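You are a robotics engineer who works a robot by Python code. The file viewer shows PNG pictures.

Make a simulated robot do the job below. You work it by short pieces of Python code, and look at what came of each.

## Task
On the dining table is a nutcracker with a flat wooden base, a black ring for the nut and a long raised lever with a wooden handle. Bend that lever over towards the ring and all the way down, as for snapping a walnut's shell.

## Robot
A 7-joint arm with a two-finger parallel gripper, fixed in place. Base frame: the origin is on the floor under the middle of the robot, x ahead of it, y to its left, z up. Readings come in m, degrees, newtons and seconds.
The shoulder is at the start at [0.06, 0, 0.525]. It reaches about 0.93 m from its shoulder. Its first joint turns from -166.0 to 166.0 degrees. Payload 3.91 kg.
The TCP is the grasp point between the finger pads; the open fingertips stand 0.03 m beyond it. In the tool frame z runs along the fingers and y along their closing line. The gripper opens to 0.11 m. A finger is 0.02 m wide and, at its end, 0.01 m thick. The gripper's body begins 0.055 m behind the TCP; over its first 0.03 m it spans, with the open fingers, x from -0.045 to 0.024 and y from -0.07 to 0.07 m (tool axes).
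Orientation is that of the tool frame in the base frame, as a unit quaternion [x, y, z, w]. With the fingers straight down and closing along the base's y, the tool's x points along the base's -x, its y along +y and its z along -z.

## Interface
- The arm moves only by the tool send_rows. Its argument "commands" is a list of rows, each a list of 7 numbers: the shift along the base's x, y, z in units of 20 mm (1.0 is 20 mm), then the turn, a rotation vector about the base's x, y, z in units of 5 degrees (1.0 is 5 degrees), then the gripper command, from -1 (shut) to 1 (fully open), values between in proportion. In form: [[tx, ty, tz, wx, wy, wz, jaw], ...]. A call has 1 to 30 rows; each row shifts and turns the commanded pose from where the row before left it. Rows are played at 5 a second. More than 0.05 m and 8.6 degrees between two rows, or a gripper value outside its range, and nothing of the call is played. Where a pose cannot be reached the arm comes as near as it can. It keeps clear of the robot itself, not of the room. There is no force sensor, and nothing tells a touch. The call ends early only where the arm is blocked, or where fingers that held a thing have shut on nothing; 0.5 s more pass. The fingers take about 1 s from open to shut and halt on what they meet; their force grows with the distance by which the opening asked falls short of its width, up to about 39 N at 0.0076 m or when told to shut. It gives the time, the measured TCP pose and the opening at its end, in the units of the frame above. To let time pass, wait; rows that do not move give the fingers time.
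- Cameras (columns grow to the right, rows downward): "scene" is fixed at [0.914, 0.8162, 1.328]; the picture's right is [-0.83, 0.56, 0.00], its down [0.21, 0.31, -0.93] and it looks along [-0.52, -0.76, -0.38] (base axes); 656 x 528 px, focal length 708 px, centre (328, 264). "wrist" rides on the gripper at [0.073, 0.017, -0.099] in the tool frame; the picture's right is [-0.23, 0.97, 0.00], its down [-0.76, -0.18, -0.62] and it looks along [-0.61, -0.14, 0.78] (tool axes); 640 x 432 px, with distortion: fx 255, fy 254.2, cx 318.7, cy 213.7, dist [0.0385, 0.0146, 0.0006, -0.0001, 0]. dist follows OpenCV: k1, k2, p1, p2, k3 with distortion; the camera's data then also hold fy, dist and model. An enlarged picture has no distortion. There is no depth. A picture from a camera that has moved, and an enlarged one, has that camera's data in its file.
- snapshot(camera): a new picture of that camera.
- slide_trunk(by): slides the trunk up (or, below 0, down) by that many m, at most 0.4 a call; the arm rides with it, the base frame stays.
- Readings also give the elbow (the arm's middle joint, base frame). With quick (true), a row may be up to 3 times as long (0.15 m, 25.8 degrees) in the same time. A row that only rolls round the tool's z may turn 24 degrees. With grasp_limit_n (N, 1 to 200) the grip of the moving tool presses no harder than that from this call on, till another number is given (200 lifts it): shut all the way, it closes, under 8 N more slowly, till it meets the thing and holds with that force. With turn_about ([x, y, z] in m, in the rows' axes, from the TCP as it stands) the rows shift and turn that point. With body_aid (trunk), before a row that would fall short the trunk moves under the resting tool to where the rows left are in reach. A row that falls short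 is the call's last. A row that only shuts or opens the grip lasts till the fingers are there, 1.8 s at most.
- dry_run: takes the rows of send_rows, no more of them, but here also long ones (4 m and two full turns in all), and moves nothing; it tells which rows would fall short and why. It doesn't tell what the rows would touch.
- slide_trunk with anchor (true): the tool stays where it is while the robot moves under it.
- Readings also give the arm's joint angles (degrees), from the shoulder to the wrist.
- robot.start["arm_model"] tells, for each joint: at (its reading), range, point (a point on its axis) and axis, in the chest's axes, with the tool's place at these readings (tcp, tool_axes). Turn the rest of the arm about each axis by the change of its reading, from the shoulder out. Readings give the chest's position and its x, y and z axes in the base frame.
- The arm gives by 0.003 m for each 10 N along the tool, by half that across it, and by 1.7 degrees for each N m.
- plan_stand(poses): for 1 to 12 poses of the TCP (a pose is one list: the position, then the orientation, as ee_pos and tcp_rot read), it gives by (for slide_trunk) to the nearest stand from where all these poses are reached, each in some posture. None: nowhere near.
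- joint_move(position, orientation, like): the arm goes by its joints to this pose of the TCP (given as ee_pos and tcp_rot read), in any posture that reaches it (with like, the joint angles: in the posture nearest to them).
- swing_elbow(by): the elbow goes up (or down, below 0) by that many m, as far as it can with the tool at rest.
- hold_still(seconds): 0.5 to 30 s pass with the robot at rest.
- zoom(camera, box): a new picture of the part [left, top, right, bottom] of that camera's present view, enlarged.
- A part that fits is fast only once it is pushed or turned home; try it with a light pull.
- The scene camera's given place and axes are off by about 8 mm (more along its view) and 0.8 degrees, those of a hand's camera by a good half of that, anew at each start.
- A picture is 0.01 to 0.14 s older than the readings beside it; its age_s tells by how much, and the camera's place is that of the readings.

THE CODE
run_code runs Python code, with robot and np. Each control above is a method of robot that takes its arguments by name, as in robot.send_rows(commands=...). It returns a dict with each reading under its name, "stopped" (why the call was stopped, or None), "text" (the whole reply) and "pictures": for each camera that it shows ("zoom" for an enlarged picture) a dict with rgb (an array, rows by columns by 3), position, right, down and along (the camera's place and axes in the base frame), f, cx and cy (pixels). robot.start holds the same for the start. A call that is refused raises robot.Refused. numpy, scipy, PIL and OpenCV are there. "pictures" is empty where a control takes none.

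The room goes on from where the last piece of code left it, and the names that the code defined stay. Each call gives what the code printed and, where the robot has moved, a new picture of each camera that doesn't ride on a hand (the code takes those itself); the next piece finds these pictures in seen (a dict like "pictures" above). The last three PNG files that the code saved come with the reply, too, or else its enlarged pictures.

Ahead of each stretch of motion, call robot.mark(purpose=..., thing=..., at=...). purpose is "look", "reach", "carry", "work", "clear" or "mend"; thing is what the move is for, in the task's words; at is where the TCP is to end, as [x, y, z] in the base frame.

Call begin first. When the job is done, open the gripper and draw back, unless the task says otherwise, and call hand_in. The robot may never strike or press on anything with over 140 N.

Request:
begin()

```text
The code runs in /workdir/runs/start0.
time_s: 0.0
ee_pos: [0.4488, 0.0105, 0.8306]
tcp_rot: [0.0, 1.0, 0.0, -0.001]
width: 0.1102
joint angles: [8.9, 5.2, 11.7, 67.0, -1.1, 107.9, 2.4]
elbow: [0.1319, -0.0017, 0.8936]
trunk travel left (down, up): [-0.08, 0.11]
chest position: [-0.0005, 0.0005, 0.525]
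chest axes: [[1.0, 0.0, -0.0014], [0.0, 1.0, -0.0011], [0.0014, 0.0011, 1.0]]
at 0 s; pictures: scene
```

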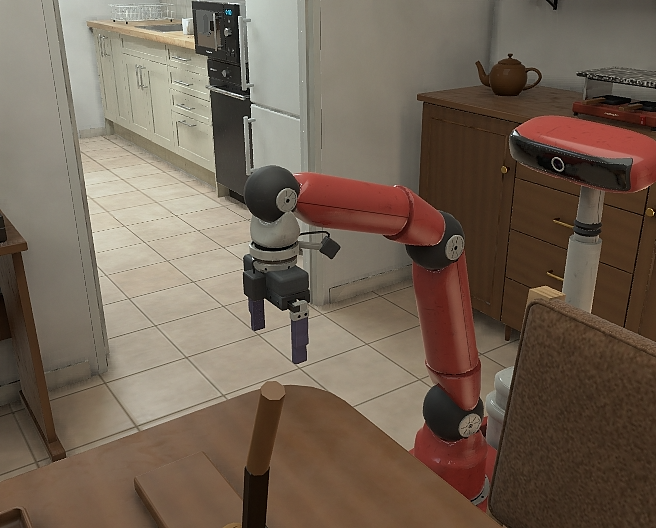

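```python
from PIL import Image
print(robot.start.keys())
print(robot.start['arm_model'])
print(robot.start['text'])
r=robot.snapshot(camera='wrist')
p=r['pictures']['wrist']
print({k:v for k,v in p.items() if k!='rgb'})
W0=p
Image.fromarray(p['rgb']).save('w0.png')
r=robot.zoom(camera='scene',box=[100,340,400,528])
p=r['pictures']['zoom']
S0=p
print({k:v for k,v in p.items() if k!='rgb'})
Image.fromarray(p['rgb']).save('s0z.png')
print({k:v for k,v in robot.start['pictures']['scene'].items() if k!='rgb'})
```

```text
dict_keys(['stopped', 'text', 'time_s', 'ee_pos', 'tcp_rot', 'width', 'joint angles', 'elbow', 'trunk travel left (down, up)', 'chest position', 'chest axes', 'pictures', 'arm_model'])
{'at': [8.91, 5.21, 11.68, 66.95, -1.09, 107.92, 2.4], 'range': [[-164.0, 164.0], [-84.0, 118.0], [-147.0, 147.0], [2.0, 147.0], [-164.0, 164.0], [-115.0, 115.0], [-172.0, 172.0]], 'point': [[0.0595, -0.0004, -0.1672], [0.0593, -0.0006, 0.0003], [0.0692, -0.0023, 0.1122], [0.1302, -0.0044, 0.3699], [0.2235, -0.0013, 0.4402], [0.4468, 0.0079, 0.513], [0.447, 0.008, 0.443]], 'axis': [[0.0014, 0.0011, -1.0], [0.1549, 0.9879, 0.0013], [0.0883, -0.0152, 0.996], [-0.0476, 0.9987, 0.0194], [0.9501, 0.0393, 0.3094], [-0.0417, 0.9991, 0.0014], [0.0018, 0.0014, -1.0]], 'slides': [False, False, False, False, False, False, False], 'tcp': [0.4472, 0.0082, 0.308], 'tool_axes': [[-1.0, 0.0002, -0.0018], [0.0002, 1.0, 0.0014], [0.0018, 0.0014, -1.0]]}
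time_s: 0.0
ee_pos: [0.4488, 0.0105, 0.8306]
tcp_rot: [0.0, 1.0, 0.0, -0.001]
width: 0.1102
joint angles: [8.9, 5.2, 11.7, 67.0, -1.1, 107.9, 2.4]
elbow: [0.1319, -0.0017, 0.8936]
trunk travel left (down, up): [-0.08, 0.11]
chest position: [-0.0005, 0.0005, 0.525]
chest axes: [[1.0, 0.0, -0.0014], [0.0, 1.0, -0.0011], [0.0014, 0.0011, 1.0]]
{'position': array([0.3761, 0.0268, 0.9277]), 'right': array([ 2.274e-01,  9.738e-01, -3.000e-04]), 'down': array([ 0.7617, -0.1776,  0.6232]), 'along': array([ 0.6068, -0.1419, -0.782 ]), 'f': 255.0, 'cx': 318.7, 'cy': 213.7, 'fy': 254.2, 'dist': array([ 0.0385,  0.0146,  0.0006, -0.0001,  0.    ]), 'model': 'radial', 'age_s': 0.034}
{'position': array([0.914 , 0.8162, 1.328 ]), 'right': array([-0.8268,  0.5625,  0.    ]), 'down': array([ 0.2138,  0.3142, -0.925 ]), 'along': array([-0.5203, -0.7648, -0.38  ]), 'f': 1548.5, 'cx': 498.6, 'cy': -49.3, 'age_s': 0.031}
{'position': array([0.914 , 0.8162, 1.328 ]), 'right': array([-0.8268,  0.5625,  0.    ]), 'down': array([ 0.2138,  0.3142, -0.925 ]), 'along': array([-0.5203, -0.7648, -0.38  ]), 'f': 708.2, 'cx': 328.0, 'cy': 264.0, 'age_s': 0.031}
at 0 s; pictures: w0.png, s0z.png
```

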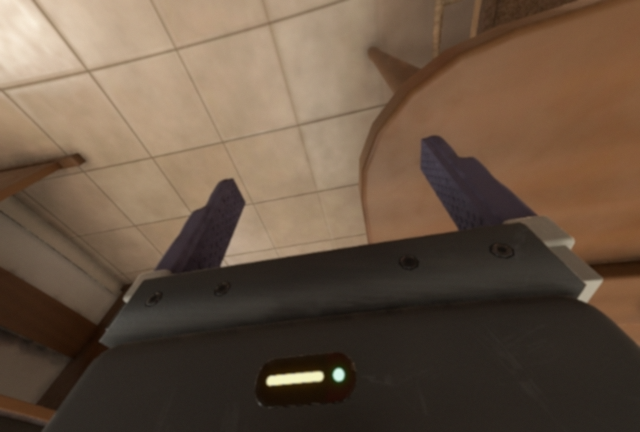

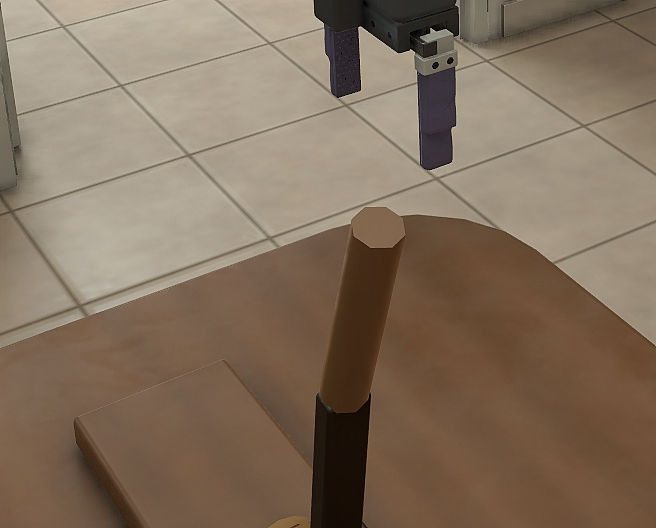

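```python
r=robot.zoom(camera='wrist',box=[440,130,640,400]); WZ=r['pictures']['zoom']
Image.fromarray(WZ['rgb']).save('wz.png')
print({k:v for k,v in WZ.items() if k!='rgb'})
r=robot.zoom(camera='scene',box=[190,440,300,528]); SZ=r['pictures']['zoom']
Image.fromarray(SZ['rgb']).save('sz.png')
r=robot.zoom(camera='scene',box=[0,264,656,528]); SZ2=r['pictures']['zoom']
Image.fromarray(SZ2['rgb']).resize((1312,528)).save('sz2.png')
```

```text
{'position': array([0.3761, 0.0268, 0.9277]), 'right': array([ 2.274e-01,  9.738e-01, -3.000e-04]), 'down': array([ 0.7617, -0.1776,  0.6232]), 'along': array([ 0.6068, -0.1419, -0.782 ]), 'f': 421.6, 'cx': 120.4, 'cy': 136.9, 'age_s': 0.034}
at 0 s; pictures: wz.png, sz.png, sz2.png
```

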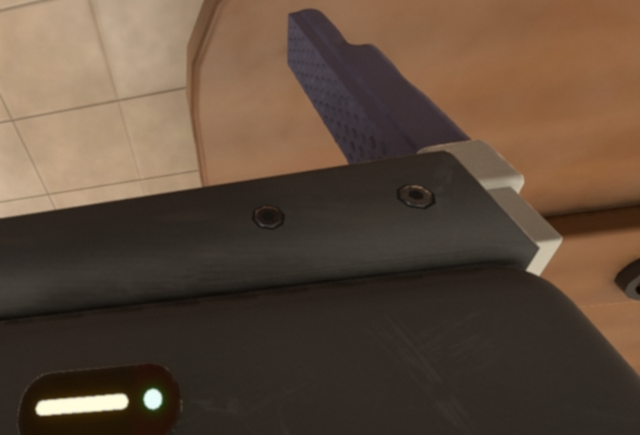

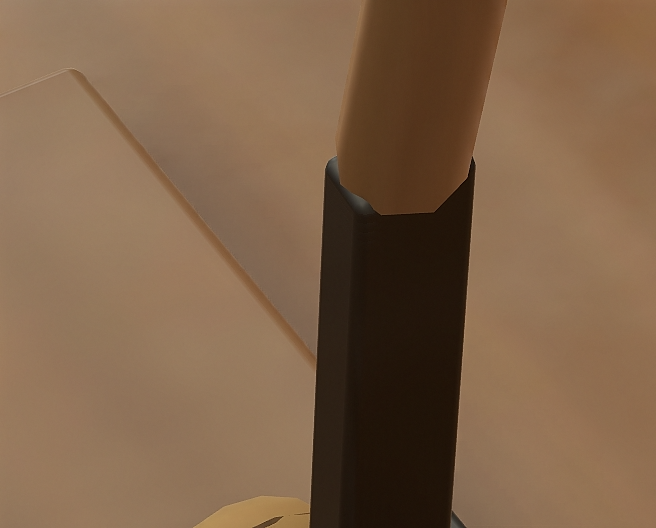

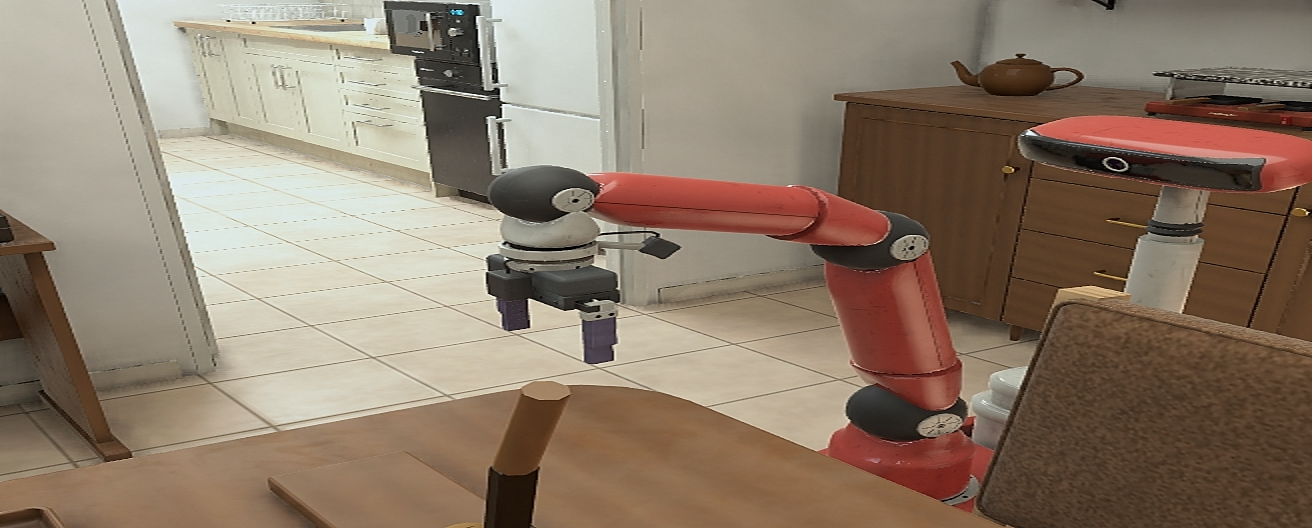

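```python
import cv2
from scipy.spatial.transform import Rotation as Rot
def ray(p,u,v):
    if 'dist' in p and p.get('dist') is not None:
        K=np.array([[p['f'],0,p['cx']],[0,p['fy'],p['cy']],[0,0,1]])
        x,y=cv2.undistortPointsIter(np.array([[[u,v]]],float),K,np.array(p['dist']),None,None,(3,100,1e-9))[0,0]
    else:
        x,y=(u-p['cx'])/p['f'],(v-p['cy'])/p['f']
    d=np.array(p['along'])+x*np.array(p['right'])+y*np.array(p['down'])
    return np.array(p['position']),d/np.linalg.norm(d)
def onz(p,u,v,z):
    o,d=ray(p,u,v); return o+d*(z-o[2])/d[2]
def proj(p,X):
    X=np.atleast_2d(X)-np.array(p['position'])
    z=X@p['along'];x=X@p['right']/z;y=X@p['down']/z
    if p.get('dist') is not None:
        k1,k2,p1,p2,k3=p['dist'];r2=x*x+y*y;s=1+k1*r2+k2*r2**2+k3*r2**3
        x,y=x*s+2*p1*x*y+p2*(r2+2*x*x),y*s+p1*(r2+2*y*y)+2*p2*x*y
    return np.c_[p['cx']+p['f']*x,p['cy']+p.get('fy',p['f'])*y]
def tri(*rs):
    A=np.zeros((3,3));b=np.zeros(3)
    for o,d in rs:
        M=np.eye(3)-np.outer(d,d);A+=M;b+=M@o
    X=np.linalg.solve(A,b)
    return X,[float(np.linalg.norm(np.cross(X-o,d))) for o,d in rs]
def ortho(p,z,xr,yr,res=0.001):
    xs=np.arange(xr[1],xr[0],-res);ys=np.arange(yr[1],yr[0],-res)
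    X,Y=np.meshgrid(xs,ys,indexing='ij')
    uv=proj(p,np.c_[X.ravel(),Y.ravel(),np.full(X.size,z)]).reshape(*X.shape,2).astype(np.float32)
    return cv2.remap(p['rgb'],uv[...,0],uv[...,1],cv2.INTER_LINEAR)
SC=robot.start['pictures']['scene']
for z in [0.5,0.55,0.6,0.65,0.7,0.75]:
    print(z)
    print(' scene',[onz(S0,u,v,z)[:2].round(3).tolist() for u,v in [(0,348),(330,229),(420,214),(500,230),(556,264),(655,350)]])
    print(' wrist',[onz(W0,u,v,z)[:2].round(3).tolist() for u,v in [(366,243),(359,180),(372,125),(395,92),(440,55),(500,25),(580,0)]])
    print(' base s',[onz(S0,u,v,z)[:2].round(3).tolist() for u,v in [(77,418),(224,359),(312,466),(145,527)]],'w',[onz(WZ,u,v,z)[:2].round(3).tolist() for u,v in [(562,232),(639,224)]])
r=robot.zoom(camera='wrist',box=[540,230,640,432]); WZ2=r['pictures']['zoom']
Image.fromarray(WZ2['rgb']).save('wz.png')
print({k:v for k,v in WZ2.items() if k!='rgb'})
```

```text
0.5
 scene [[0.647, -0.344], [0.32, -0.35], [0.233, -0.324], [0.183, -0.255], [0.173, -0.177], [0.18, -0.023]]
 wrist [[0.82, 0.038], [0.644, 0.044], [0.543, 0.079], [0.501, 0.118], [0.468, 0.181], [0.454, 0.252], [0.455, 0.336]]
 base s [[0.624, -0.218], [0.493, -0.221], [0.493, -0.06], [0.626, -0.071]] w [[1.054, 0.585], [1.059, 0.694]]
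0.55
 scene [[0.663, -0.274], [0.356, -0.28], [0.274, -0.255], [0.228, -0.191], [0.218, -0.117], [0.224, 0.028]]
 wrist [[0.768, 0.036], [0.613, 0.042], [0.524, 0.073], [0.486, 0.107], [0.457, 0.163], [0.445, 0.226], [0.445, 0.299]]
 base s [[0.642, -0.155], [0.518, -0.159], [0.519, -0.007], [0.643, -0.018]] w [[0.975, 0.52], [0.979, 0.616]]
0.6
 scene [[0.679, -0.204], [0.392, -0.209], [0.315, -0.186], [0.272, -0.126], [0.262, -0.057], [0.268, 0.078]]
 wrist [[0.716, 0.035], [0.581, 0.04], [0.504, 0.067], [0.472, 0.097], [0.446, 0.145], [0.435, 0.199], [0.436, 0.263]]
 base s [[0.659, -0.093], [0.544, -0.096], [0.544, 0.046], [0.661, 0.036]] w [[0.895, 0.455], [0.899, 0.538]]
0.65
 scene [[0.695, -0.134], [0.428, -0.139], [0.356, -0.118], [0.316, -0.061], [0.307, 0.003], [0.313, 0.129]]
 wrist [[0.664, 0.034], [0.55, 0.038], [0.485, 0.061], [0.457, 0.086], [0.436, 0.127], [0.426, 0.173], [0.427, 0.227]]
 base s [[0.677, -0.03], [0.569, -0.033], [0.569, 0.099], [0.678, 0.089]] w [[0.816, 0.389], [0.82, 0.46]]
0.7
 scene [[0.711, -0.064], [0.463, -0.069], [0.397, -0.049], [0.36, 0.004], [0.352, 0.063], [0.357, 0.18]]
 wrist [[0.612, 0.033], [0.519, 0.036], [0.465, 0.055], [0.442, 0.075], [0.425, 0.109], [0.417, 0.147], [0.418, 0.191]]
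 base s [[0.694, 0.032], [0.595, 0.029], [0.595, 0.151], [0.696, 0.143]] w [[0.737, 0.324], [0.74, 0.382]]
0.75
 scene [[0.727, 0.006], [0.499, 0.002], [0.439, 0.02], [0.404, 0.068], [0.397, 0.123], [0.401, 0.23]]
 wrist [[0.56, 0.031], [0.487, 0.034], [0.445, 0.049], [0.428, 0.065], [0.414, 0.091], [0.408, 0.12], [0.409, 0.155]]
 base s [[0.712, 0.094], [0.62, 0.092], [0.62, 0.204], [0.713, 0.197]] w [[0.658, 0.259], [0.66, 0.304]]
{'position': array([0.3761, 0.0268, 0.9277]), 'right': array([ 2.274e-01,  9.738e-01, -3.000e-04]), 'down': array([ 0.7617, -0.1776,  0.6232]), 'along': array([ 0.6068, -0.1419, -0.782 ]), 'f': 588.5, 'cx': -85.1, 'cy': -34.5, 'age_s': 0.034}
at 0 s; pictures: wz.png
```

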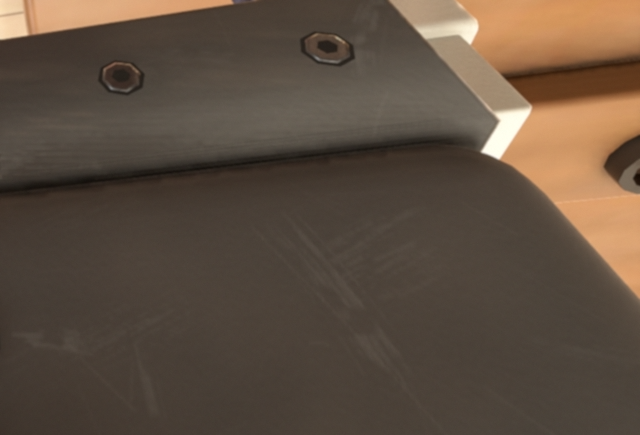

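```python
r=robot.zoom(camera='wrist',box=[360,0,600,120]); WZ3=r['pictures']['zoom']
Image.fromarray(WZ3['rgb']).save('wz.png')
r=robot.zoom(camera='scene',box=[400,260,656,528]); SZ3=r['pictures']['zoom']
Image.fromarray(SZ3['rgb']).save('sz.png')
r=robot.zoom(camera='scene',box=[205,372,325,482]); SZ4=r['pictures']['zoom']
Image.fromarray(SZ4['rgb']).save('sz4.png')
```

```text
at 0 s; pictures: wz.png, sz.png, sz4.png
```

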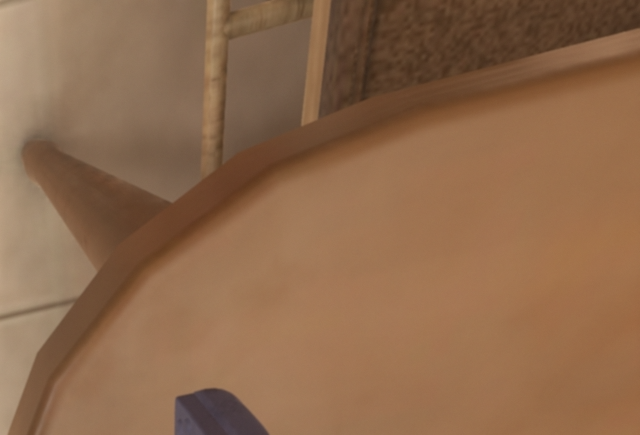

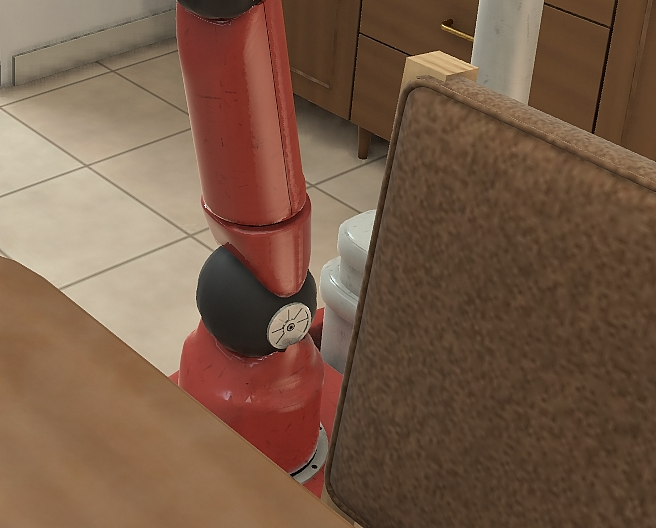

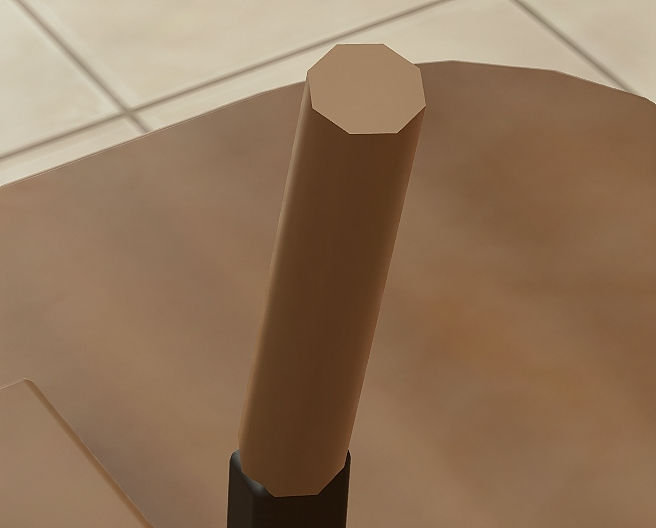

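```python
for z in [0.40,0.43,0.46]:
    print(z,onz(WZ3,314,0,z).round(3),onz(WZ3,302,122,z).round(3))
def ony(p,u,v,y):
    o,d=ray(p,u,v); return o+d*(y-o[1])/d[1]
def onx(p,u,v,x):
    o,d=ray(p,u,v); return o+d*(x-o[0])/d[0]
for y in [0.25,0.28,0.31]:
    print(y,ony(SZ3,407,57,y).round(3),ony(SZ3,437,51,y).round(3),ony(SZ3,322,495,y).round(3))
for zb in [0.765,0.775,0.785]:
    a,b=onz(S0,77,418,zb),onz(S0,224,359,zb); xm=(a[0]+b[0])/2
    print(zb,a.round(3),b.round(3),'top',onx(SZ4,367,89,xm).round(3),'bot',onx(SZ4,293,455,xm).round(3),'wr',onz(WZ2,510,80,zb).round(3),onz(WZ2,560,202,zb).round(3))
# fingertip check
R0=Rot.from_quat(robot.start['tcp_rot']);P0=np.array(robot.start['ee_pos'])
print(proj(S0,[P0+R0.apply([0,0.065,0.03]),P0+R0.apply([0,-0.055,0.03])]))
def frame(z,x):
    z=np.array(z,float);z/=np.linalg.norm(z);x=np.array(x,float);x-=z*(x@z);x/=np.linalg.norm(x)
    return Rot.from_matrix(np.c_[x,np.cross(z,x),z])
g0=frame([1,0,0],[0,-0.3,-0.95]);g1=frame([0.8,0,-0.6],[0,1,0])
print(robot.plan_stand(poses=[[0.665,0.37,0.97,*g0.as_quat()],[0.665,0.15,0.84,*g1.as_quat()]])['text'])
```

```text
0.4 [0.418 0.261 0.4  ] [0.476 0.261 0.4  ]
0.43 [0.415 0.248 0.43 ] [0.47  0.248 0.43 ]
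0.46 [0.413 0.234 0.46 ] [0.464 0.235 0.46 ]
0.25 [0.2   0.25  0.934] [0.169 0.25  0.931] [0.239 0.25  0.576]
0.28 [0.238 0.28  0.955] [0.209 0.28  0.952] [0.275 0.28  0.616]
0.31 [0.276 0.31  0.976] [0.248 0.31  0.973] [0.311 0.31  0.656]
0.765 [0.717 0.113 0.765] [0.628 0.111 0.765] top [0.672 0.381 1.013] bot [0.672 0.348 0.915] wr [0.619 0.226 0.765] [0.732 0.288 0.765]
0.775 [0.72  0.126 0.775] [0.633 0.123 0.775] top [0.677 0.389 1.018] bot [0.677 0.356 0.922] wr [0.604 0.214 0.775] [0.71  0.272 0.775]
0.785 [0.724 0.138 0.785] [0.638 0.136 0.785] top [0.681 0.397 1.024] bot [0.681 0.364 0.929] wr [0.589 0.201 0.785] [0.688 0.256 0.785]
[[449.53971068 189.57171667]
 [358.67331738 116.61479978]]
by: 0.1
at 0 s; pictures: scene
```

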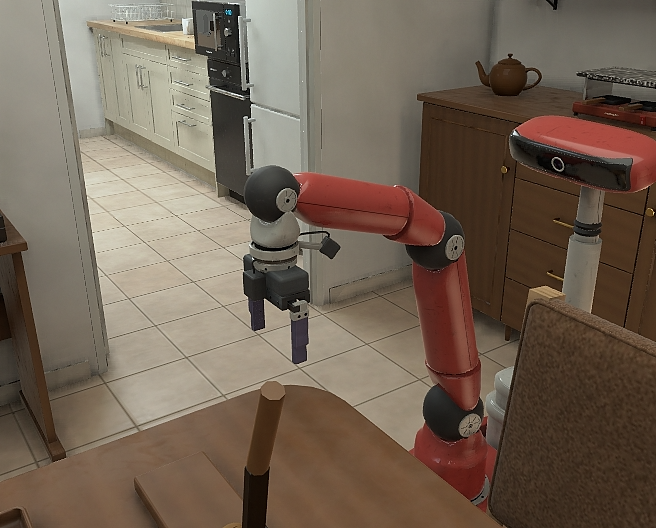

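```python
robot.mark(purpose='reach',thing='nutcracker lever',at=[0.449,0.01,0.935])
r=robot.slide_trunk(by=0.105);print(r['text']);ST=r
W1=robot.snapshot(camera='wrist')['pictures']['wrist']
Image.fromarray(W1['rgb']).resize((1280,864),Image.BICUBIC).save('w1.png')
W1z=robot.zoom(camera='wrist',box=[470,100,640,330])['pictures']['zoom']
Image.fromarray(W1z['rgb']).resize((1280,870),Image.BICUBIC).save('w1z.png')
```

```text
time_s: 1.8
ee_pos: [0.45, 0.0107, 0.9346]
tcp_rot: [0.0, 1.0, -0.001, -0.001]
width: 0.1102
joint angles: [8.1, 5.2, 10.9, 67.0, -1.1, 107.9, 2.4]
elbow: [0.1302, -0.0024, 0.9983]
trunk travel left (down, up): [-0.185, 0.005]
chest position: [0.0008, 0.0012, 0.6296]
chest axes: [[1.0, 0.0, -0.0014], [0.0, 1.0, -0.0011], [0.0014, 0.0011, 1.0]]
at 2 s; pictures: scene, w1.png, w1z.png
```

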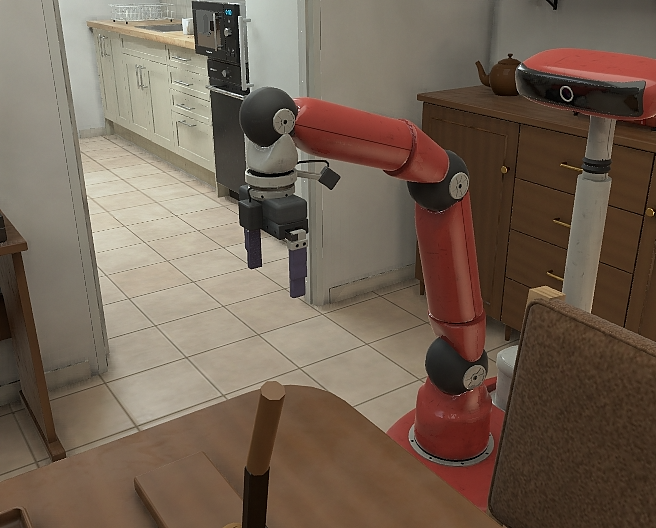

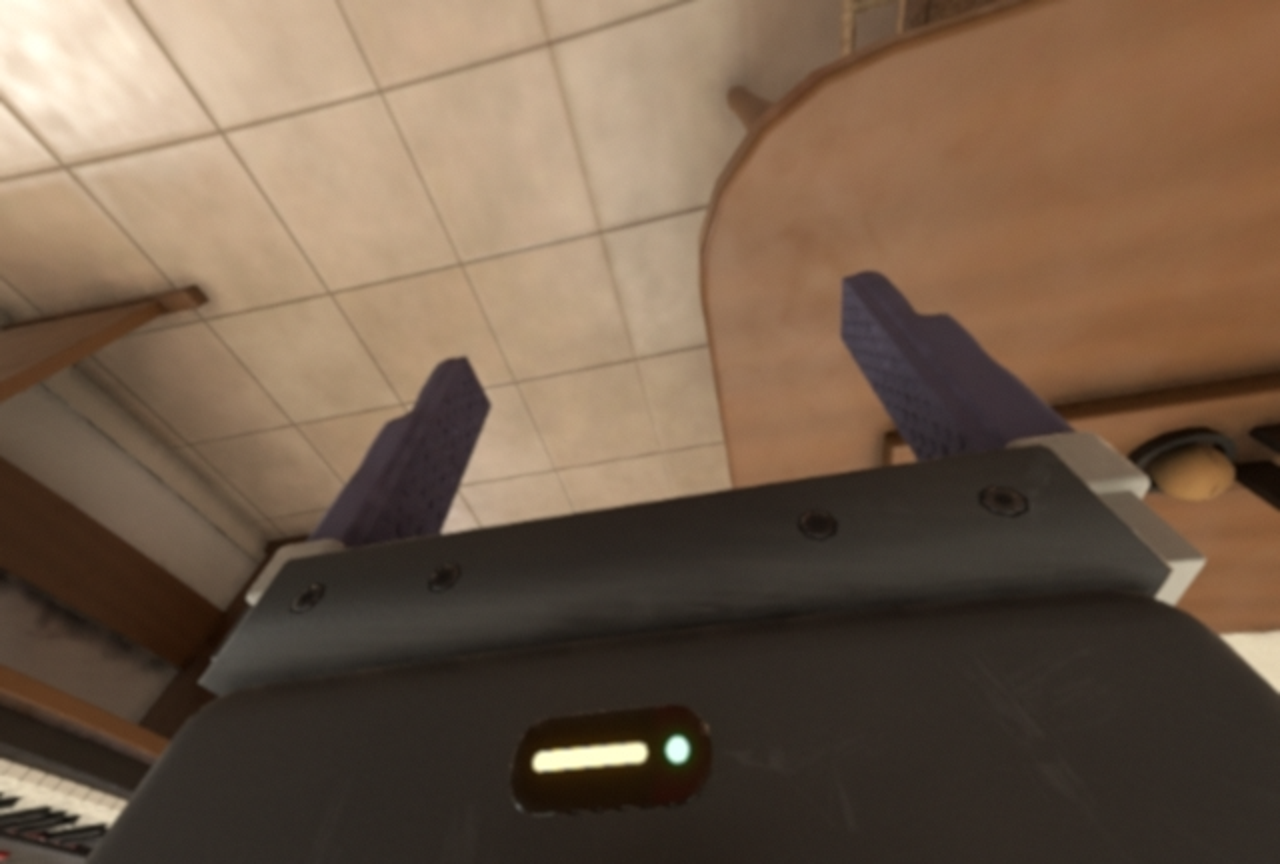

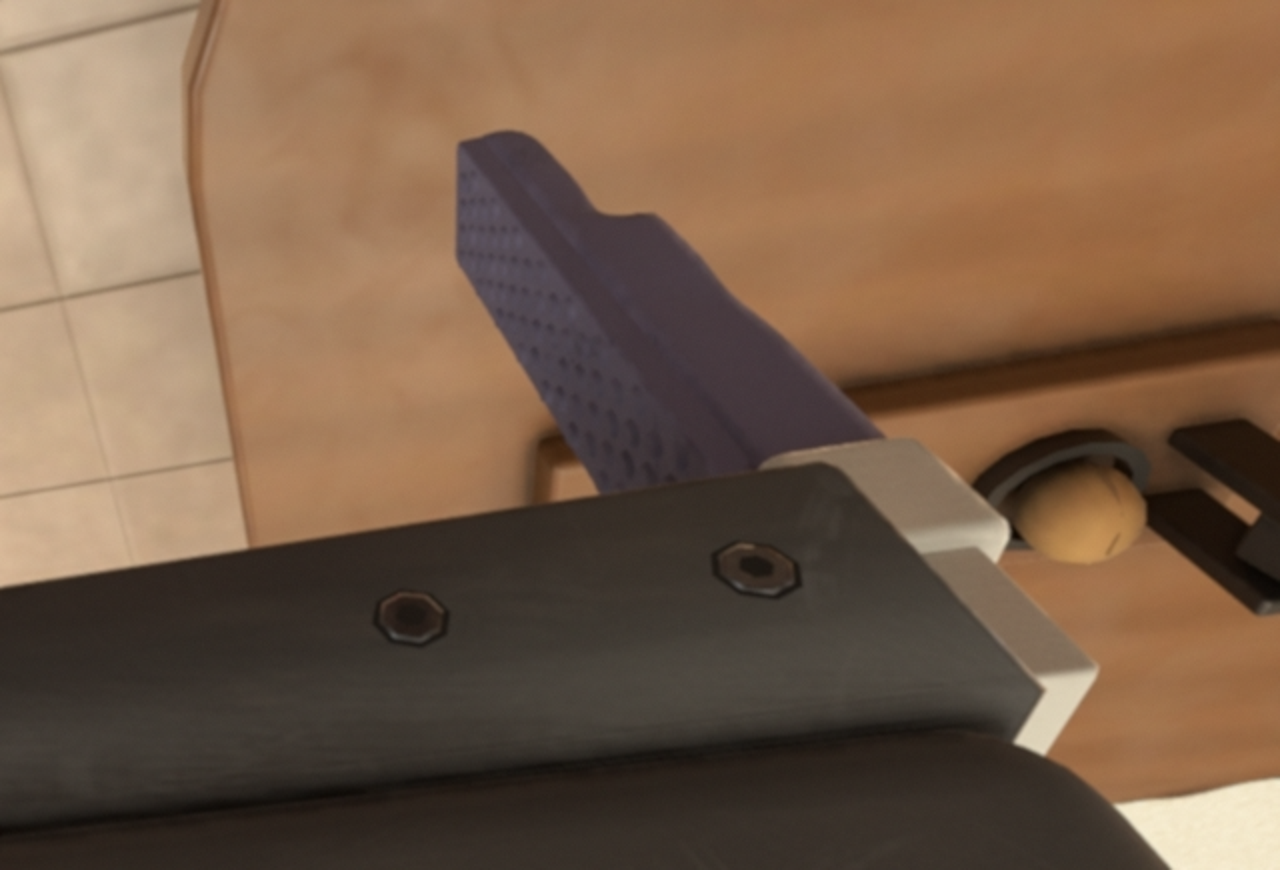

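```python
from scipy.optimize import least_squares
AM=robot.start['arm_model']
q0=np.array(AM['at']);PT=np.array(AM['point']);AX=np.array(AM['axis']);RG=np.array(AM['range'])
CH=np.array(ST['chest position']);CA=np.array(ST['chest axes']).T
def fk(q):
    R=np.eye(3);t=np.zeros(3);pts=[]
    for i in range(7):
        pts.append(R@PT[i]+t)
        Ri=Rot.from_rotvec(AX[i]/np.linalg.norm(AX[i])*np.radians(q[i]-q0[i])).as_matrix()
        t=R@(PT[i]-Ri@PT[i])+t;R=R@Ri
    p=R@np.array(AM['tcp'])+t
    return CH+CA@p,Rot.from_matrix(CA@R@np.array(AM['tool_axes']).T),CH+np.array(pts)@CA.T
def ik(p,R,qi,q3=None):
    def f(q):
        a,b,_=fk(q)
        e=np.r_[(a-p)*1000,(b*R.inv()).as_rotvec()*200,(q-qi)*0.003]
        return e if q3 is None else np.r_[e,q[2]-q3]
    s=least_squares(f,np.clip(qi,RG[:,0]+.1,RG[:,1]-.1),bounds=(RG[:,0],RG[:,1]))
    return s.x,np.linalg.norm(s.fun[:6])
chair=np.array([[x+(0.93-z)*0.11,y,z] for x in (0.17,0.2,0.24) for y in np.arange(0.25,0.6,0.02) for z in np.arange(0.58,0.94,0.02)])
def clear(q):
    p,R,pts=fk(q)
    L=[pts[1],pts[2],pts[3],pts[4],pts[5],p]
    S=np.vstack([np.linspace(a,b,15) for a,b in zip(L[:-1],L[1:])])
    return np.min(np.linalg.norm(S[:,None]-chair[None],axis=2))
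print(fk(np.array(ST['joint angles']))[0])
for nm,(u,v) in dict(ring=(1062/2,487/2),cheek1=(1175/2,432/2),cheek1b=(1245/2,420/2),cheek2=(1147/2,497/2),corner=(551/2,466/2),edge=(1279/2,352/2),edge2=(900/2,408/2)).items():
    print(nm,onz(W1z,u,v,0.765).round(3))
print('table vertex',tri(ray(W0,359,180),ray(W1,700/2,285/2)),tri(ray(WZ,186,90),ray(W1z,184/2,160/2)))
qi=np.array([-30,20,0,60,0,0,0.])
lean=np.radians(18);rr=np.array([0,np.sin(lean),np.cos(lean)]);tt=np.cross([1,0,0],rr)
for yaw in (-30,-15,0,15,30):
  for pit in (0,15,30):
    z=np.cos(np.radians(pit))*(np.cos(np.radians(yaw))*np.array([1,0,0])-np.sin(np.radians(yaw))*tt)-np.sin(np.radians(pit))*rr
    R=frame(z,-rr);p=np.array([0.675,0.37,0.965])-0.012*z
    for q3 in (0,50):
        q,e=ik(p,R,qi,q3);print(yaw,pit,q3,q.round(0),round(e,1),round(clear(q),3))
```

```text
[0.44844736 0.01031826 0.93667235]
ring [0.693 0.326 0.765]
cheek1 [0.673 0.354 0.765]
cheek1b [0.673 0.375 0.765]
cheek2 [0.705 0.358 0.765]
corner [0.64  0.144 0.765]
edge [0.643 0.372 0.765]
edge2 [0.64  0.258 0.765]
table vertex (array([0.53538129, 0.03704455, 0.67356343]), [0.00012978822533361303, 0.00012978822533358934]) (array([0.52555521, 0.03496942, 0.69942154]), [0.0002926684373528925, 0.00029266843735289375])
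-30 0 0 [-48.  46.  -0.  39. -98.  76.  71.] 0.0 0.029
-30 0 50 [ -32.   52.   50.   39. -136.   89.   65.] 0.0 0.082
-30 15 0 [-48.  56.  -0.  12. -82.  81.  51.] 12.9 0.022
-30 15 50 [ -43.   58.   50.   12. -129.   86.   50.] 12.9 0.022
-30 30 0 [-47.  53.  -0.  12. -71.  85.  48.] 41.7 0.029
-30 30 50 [ -42.   55.   50.   12. -117.   90.   48.] 41.7 0.029
-15 0 0 [-46.  34.  -0.  58. -96.  61.  77.] 0.0 0.047
-15 0 50 [ -22.   41.   50.   58. -124.   77.   71.] 0.0 0.115
-15 15 0 [-47.  41.  -0.  37. -74.  69.  55.] 0.0 0.039
-15 15 50 [ -31.   46.   50.   37. -112.   82.   54.] 0.0 0.086
-15 30 0 [-46.  50.  -0.  12. -60.  80.  37.] 21.1 0.037
-15 30 50 [ -41.   52.   50.   12. -106.   85.   38.] 21.1 0.037
0 0 0 [-43.  25.  -0.  69. -94.  43.  78.] 0.0 0.083
0 0 50 [ -14.   32.   50.   69. -114.   59.   73.] 0.0 0.133
0 15 0 [-44.  31.  -0.  51. -65.  53.  50.] 0.0 0.073
0 15 50 [-21.  37.  50.  51. -97.  68.  52.] 0.0 0.122
0 30 0 [-43.  47.  -0.  12. -46.  77.  25.] 6.0 0.053
0 30 50 [-38.  49.  50.  12. -93.  81.  26.] 6.1 0.053
15 0 0 [-38.  20.  -0.  73. -87.  24.  72.] 0.0 0.115
15 0 50 [  -6.   27.   50.   73. -104.   39.   69.] 0.0 0.154
15 15 0 [-39.  25.  -0.  57. -47.  39.  32.] 0.0 0.11
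15 15 50 [-13.  31.  50.  57. -80.  52.  41.] 0.0 0.153
15 30 0 [-39.  41.  -0.  22. -31.  69.  12.] 0.0 0.077
15 30 50 [-29.  44.  50.  22. -75.  76.  18.] 0.0 0.098
30 0 0 [-32.  19.  -0.  73. -24.   8.   9.] 0.0 0.144
30 0 50 [  1.  25.  50.  73. -80.  20.  47.] 0.0 0.183
30 15 0 [-34.  24.  -0.  57. -15.  34.  -1.] 0.0 0.136
30 15 50 [ -7.  29.  50.  57. -55.  42.  18.] 0.0 0.181
30 30 0 [-35.  40.  -0.  21. -13.  69.  -5.] 0.0 0.102
30 30 50 [-25.  43.  50.  21. -58.  73.   2.] 0.0 0.12
at 2 s; pictures: none, as the robot has not moved
```

```python
from scipy.spatial.transform import Slerp
def yp(yaw,pit):
    return Rot.from_euler('z',yaw,degrees=True)*Rot.from_euler('y',pit-90,degrees=True)*Rot.from_quat([0,1,0,0])
CP=np.array(ST['ee_pos']);CR=Rot.from_quat(ST['tcp_rot'])
def rows_of(poses,jaws,p=None,R=None):
    p=CP if p is None else p;R=CR if R is None else R;rows=[]
    for (a,b),j in zip(poses,np.broadcast_to(jaws,len(poses))):
        rows.append([*((a-p)/0.02),*(np.degrees((b*R.inv()).as_rotvec())/5),float(j)]);p,R=a,b
    return [[float(x) for x in r] for r in rows]
def line(p0,R0,p1,R1,n,ease=True):
    sl=Slerp([0,1],Rot.concatenate([R0,R1]));s=np.arange(1,n+1)/n
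    if ease:s=0.5*s+0.5*(3*s*s-2*s**3)
    return [(p0+(p1-p0)*k,sl(min(k,1))) for k in s]
def play(poses,jaws,**k):
    global CP,CR,ST
    ST=robot.send_rows(commands=rows_of(poses,jaws),**k)
    CP,CR=poses[-1]
    print(ST['text'],'\nstopped',ST['stopped'],'err',(np.array(ST['ee_pos'])-CP).round(4),np.degrees((Rot.from_quat(ST['tcp_rot'])*CR.inv()).as_rotvec()).round(2))
    return ST
def camat(p,R):
    c=dict(W0);Ri=R*R0.inv()
    c['position']=p+Ri.apply(W0['position']-P0)
    for k in('right','down','along'):c[k]=Ri.apply(W0[k])
    return c
pA=np.array([0.52,0.23,0.96]);RA=yp(15,43)
print(proj(camat(pA,RA),[[0.68,0.39,1.01],[0.68,0.36,0.91],[0.68,0.35,0.80],[0.64,0.14,0.76],[0.64,0.40,0.76]]).round())
ps=line(CP,CR,pA,RA,12)
print(robot.dry_run(commands=rows_of(ps,1))['text'])
q=np.array(ST['joint angles'])
for a,b in ps:
    q,e=ik(a,b,q);print(q.round(),round(clear(q),3))
```

```text
[[449. 248.]
 [407. 167.]
 [382.  79.]
 [177.  31.]
 [434.  13.]]
every row is in reach
[  7.   5.  12.  68.  -1. 105.   3.] 0.258
[  6.   4.  12.  69.  -1. 102.   4.] 0.257
[ 5.  3. 14. 70. -1. 98.  5.] 0.256
[ 4.  2. 15. 71. -1. 93.  7.] 0.256
[ 2.  1. 16. 73. -1. 88.  8.] 0.256
[ 1.  0. 18. 74. -2. 82.  9.] 0.255
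[-1. -1. 19. 76. -4. 77. 11.] 0.246
[-2. -1. 21. 77. -5. 71. 13.] 0.236
[-3. -1. 22. 78. -7. 66. 14.] 0.226
[ -4.  -1.  23.  80. -10.  61.  16.] 0.217
[ -5.  -1.  24.  80. -12.  57.  18.] 0.208
[ -6.  -1.  25.  81. -14.  55.  19.] 0.202
at 2 s; pictures: scene
```

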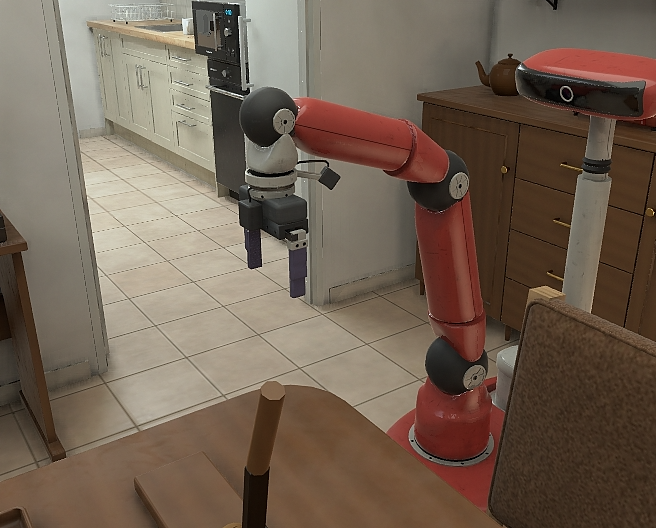

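```python
pA=np.array([0.525,0.23,0.955]);RA=yp(15,41)
robot.mark(purpose='reach',thing='wooden handle of the nutcracker lever',at=pA.tolist())
play(line(CP,CR,pA,RA,11),1)
W2=robot.snapshot(camera='wrist')['pictures']['wrist']
Image.fromarray(W2['rgb']).resize((1280,864),Image.BICUBIC).save('w2.png')
W2z=robot.zoom(camera='wrist',box=[290,0,470,120])['pictures']['zoom']
Image.fromarray(W2z['rgb']).resize((1280,870),Image.BICUBIC).save('w2z.png')
S2z=robot.zoom(camera='scene',box=[200,250,420,480])['pictures']['zoom']
Image.fromarray(S2z['rgb']).resize((1312,1056),Image.BICUBIC).save('s2z.png')
ST2=ST
```

```text
time_s: 5.1
ee_pos: [0.523, 0.2287, 0.9561]
tcp_rot: [-0.119, 0.902, 0.056, 0.412]
width: 0.1102
joint angles: [-5.7, -1.8, 23.9, 83.6, -13.2, 50.6, 18.7]
elbow: [0.0795, 0.0207, 1.0041]
joints allow a turn about the tool's z of: [150.0, -190.0]
trunk travel left (down, up): [-0.185, 0.005]
chest position: [0.0005, 0.0017, 0.6297]
chest axes: [[1.0, 0.0, -0.0009], [0.0, 1.0, -0.0019], [0.0009, 0.0019, 1.0]] 
stopped None err [-0.002  -0.0013  0.0011] [ 0.2  -0.07  0.11]
at 5 s; pictures: scene, w2.png, w2z.png, s2z.png
```

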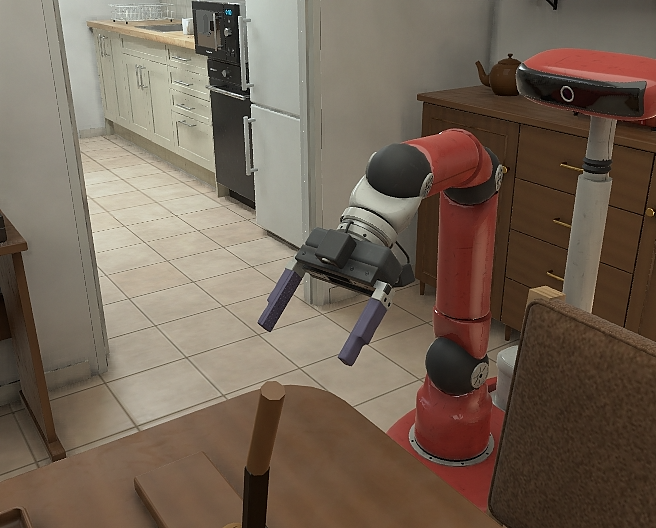

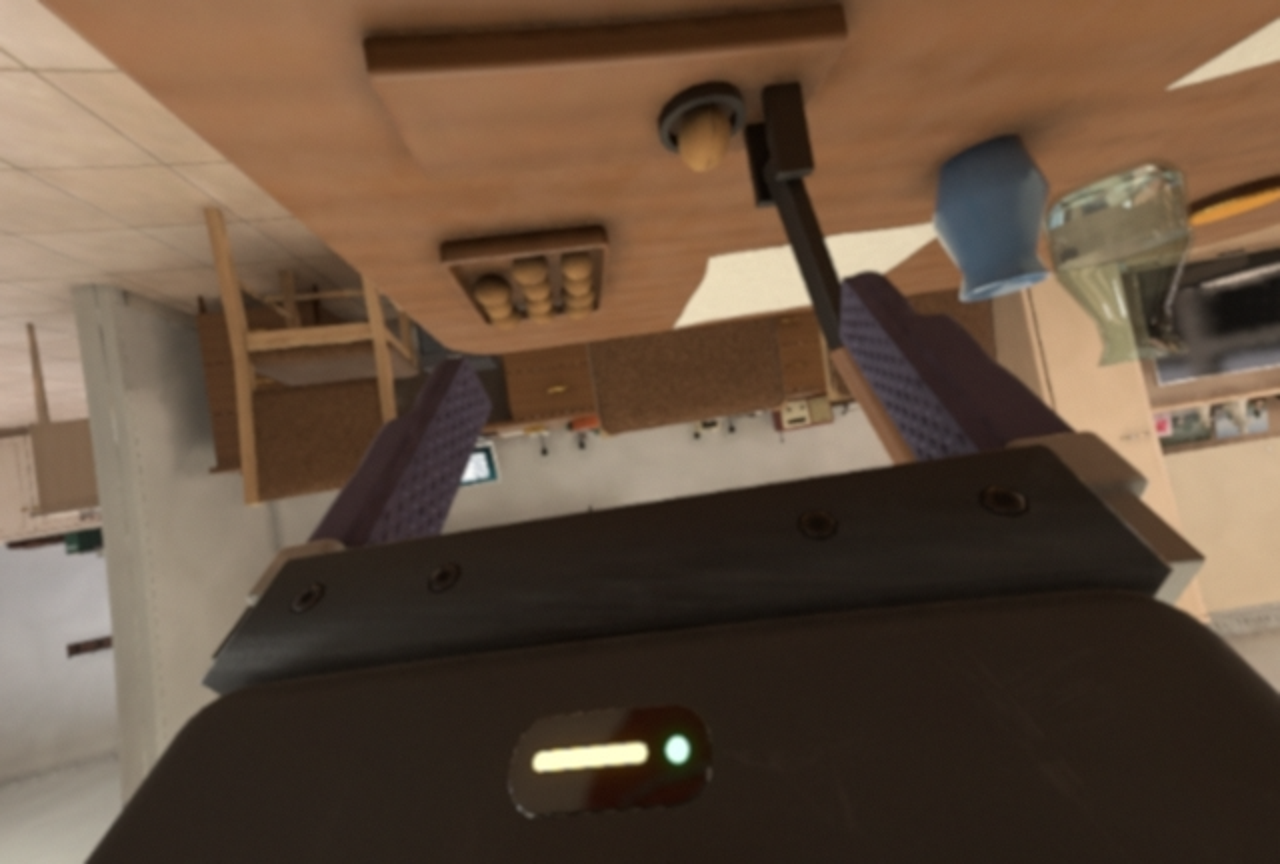

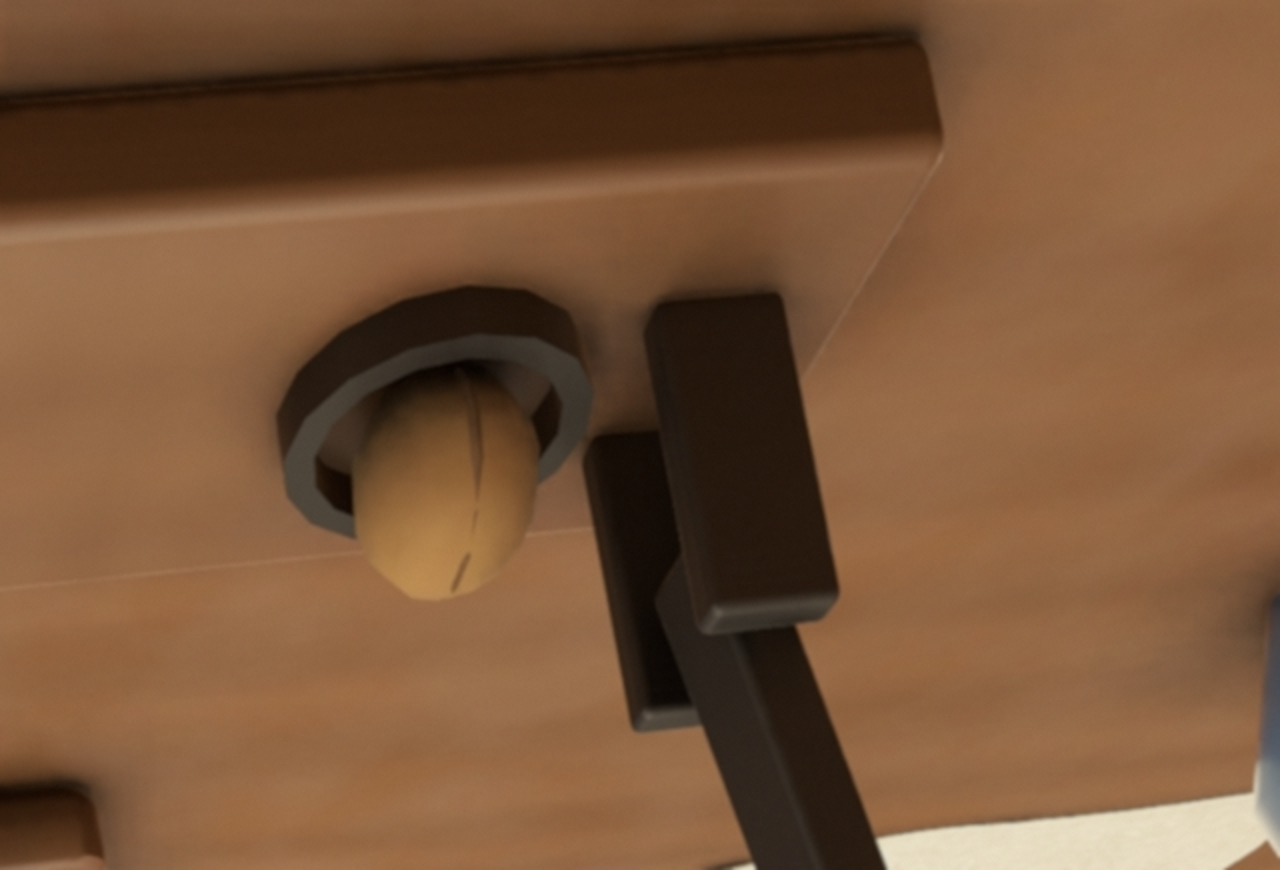

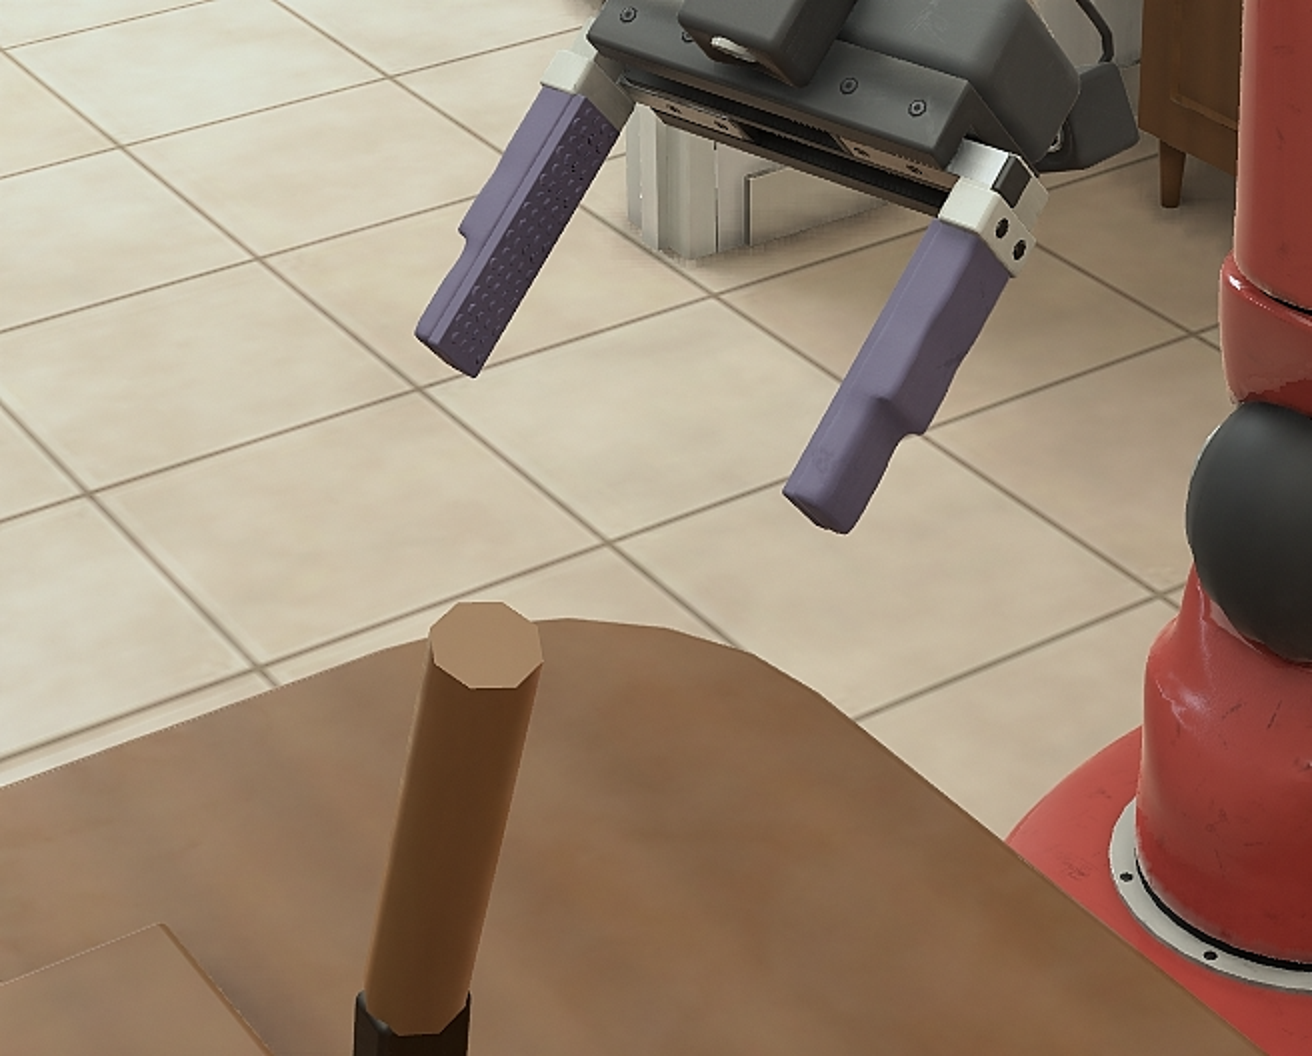

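```python
def zm(cam,box,name):
    p=robot.zoom(camera=cam,box=box)['pictures']['zoom']
    h,w=p['rgb'].shape[:2]
    Image.fromarray(p['rgb']).resize((2*w,2*h),Image.BICUBIC).save(name);return p
W2a=zm('wrist',[160,0,310,100],'a.png')
W2b=zm('wrist',[330,110,510,240],'b.png')
W2c=zm('wrist',[160,150,310,250],'c.png')
```

```text
at 5 s; pictures: a.png, b.png, c.png
```

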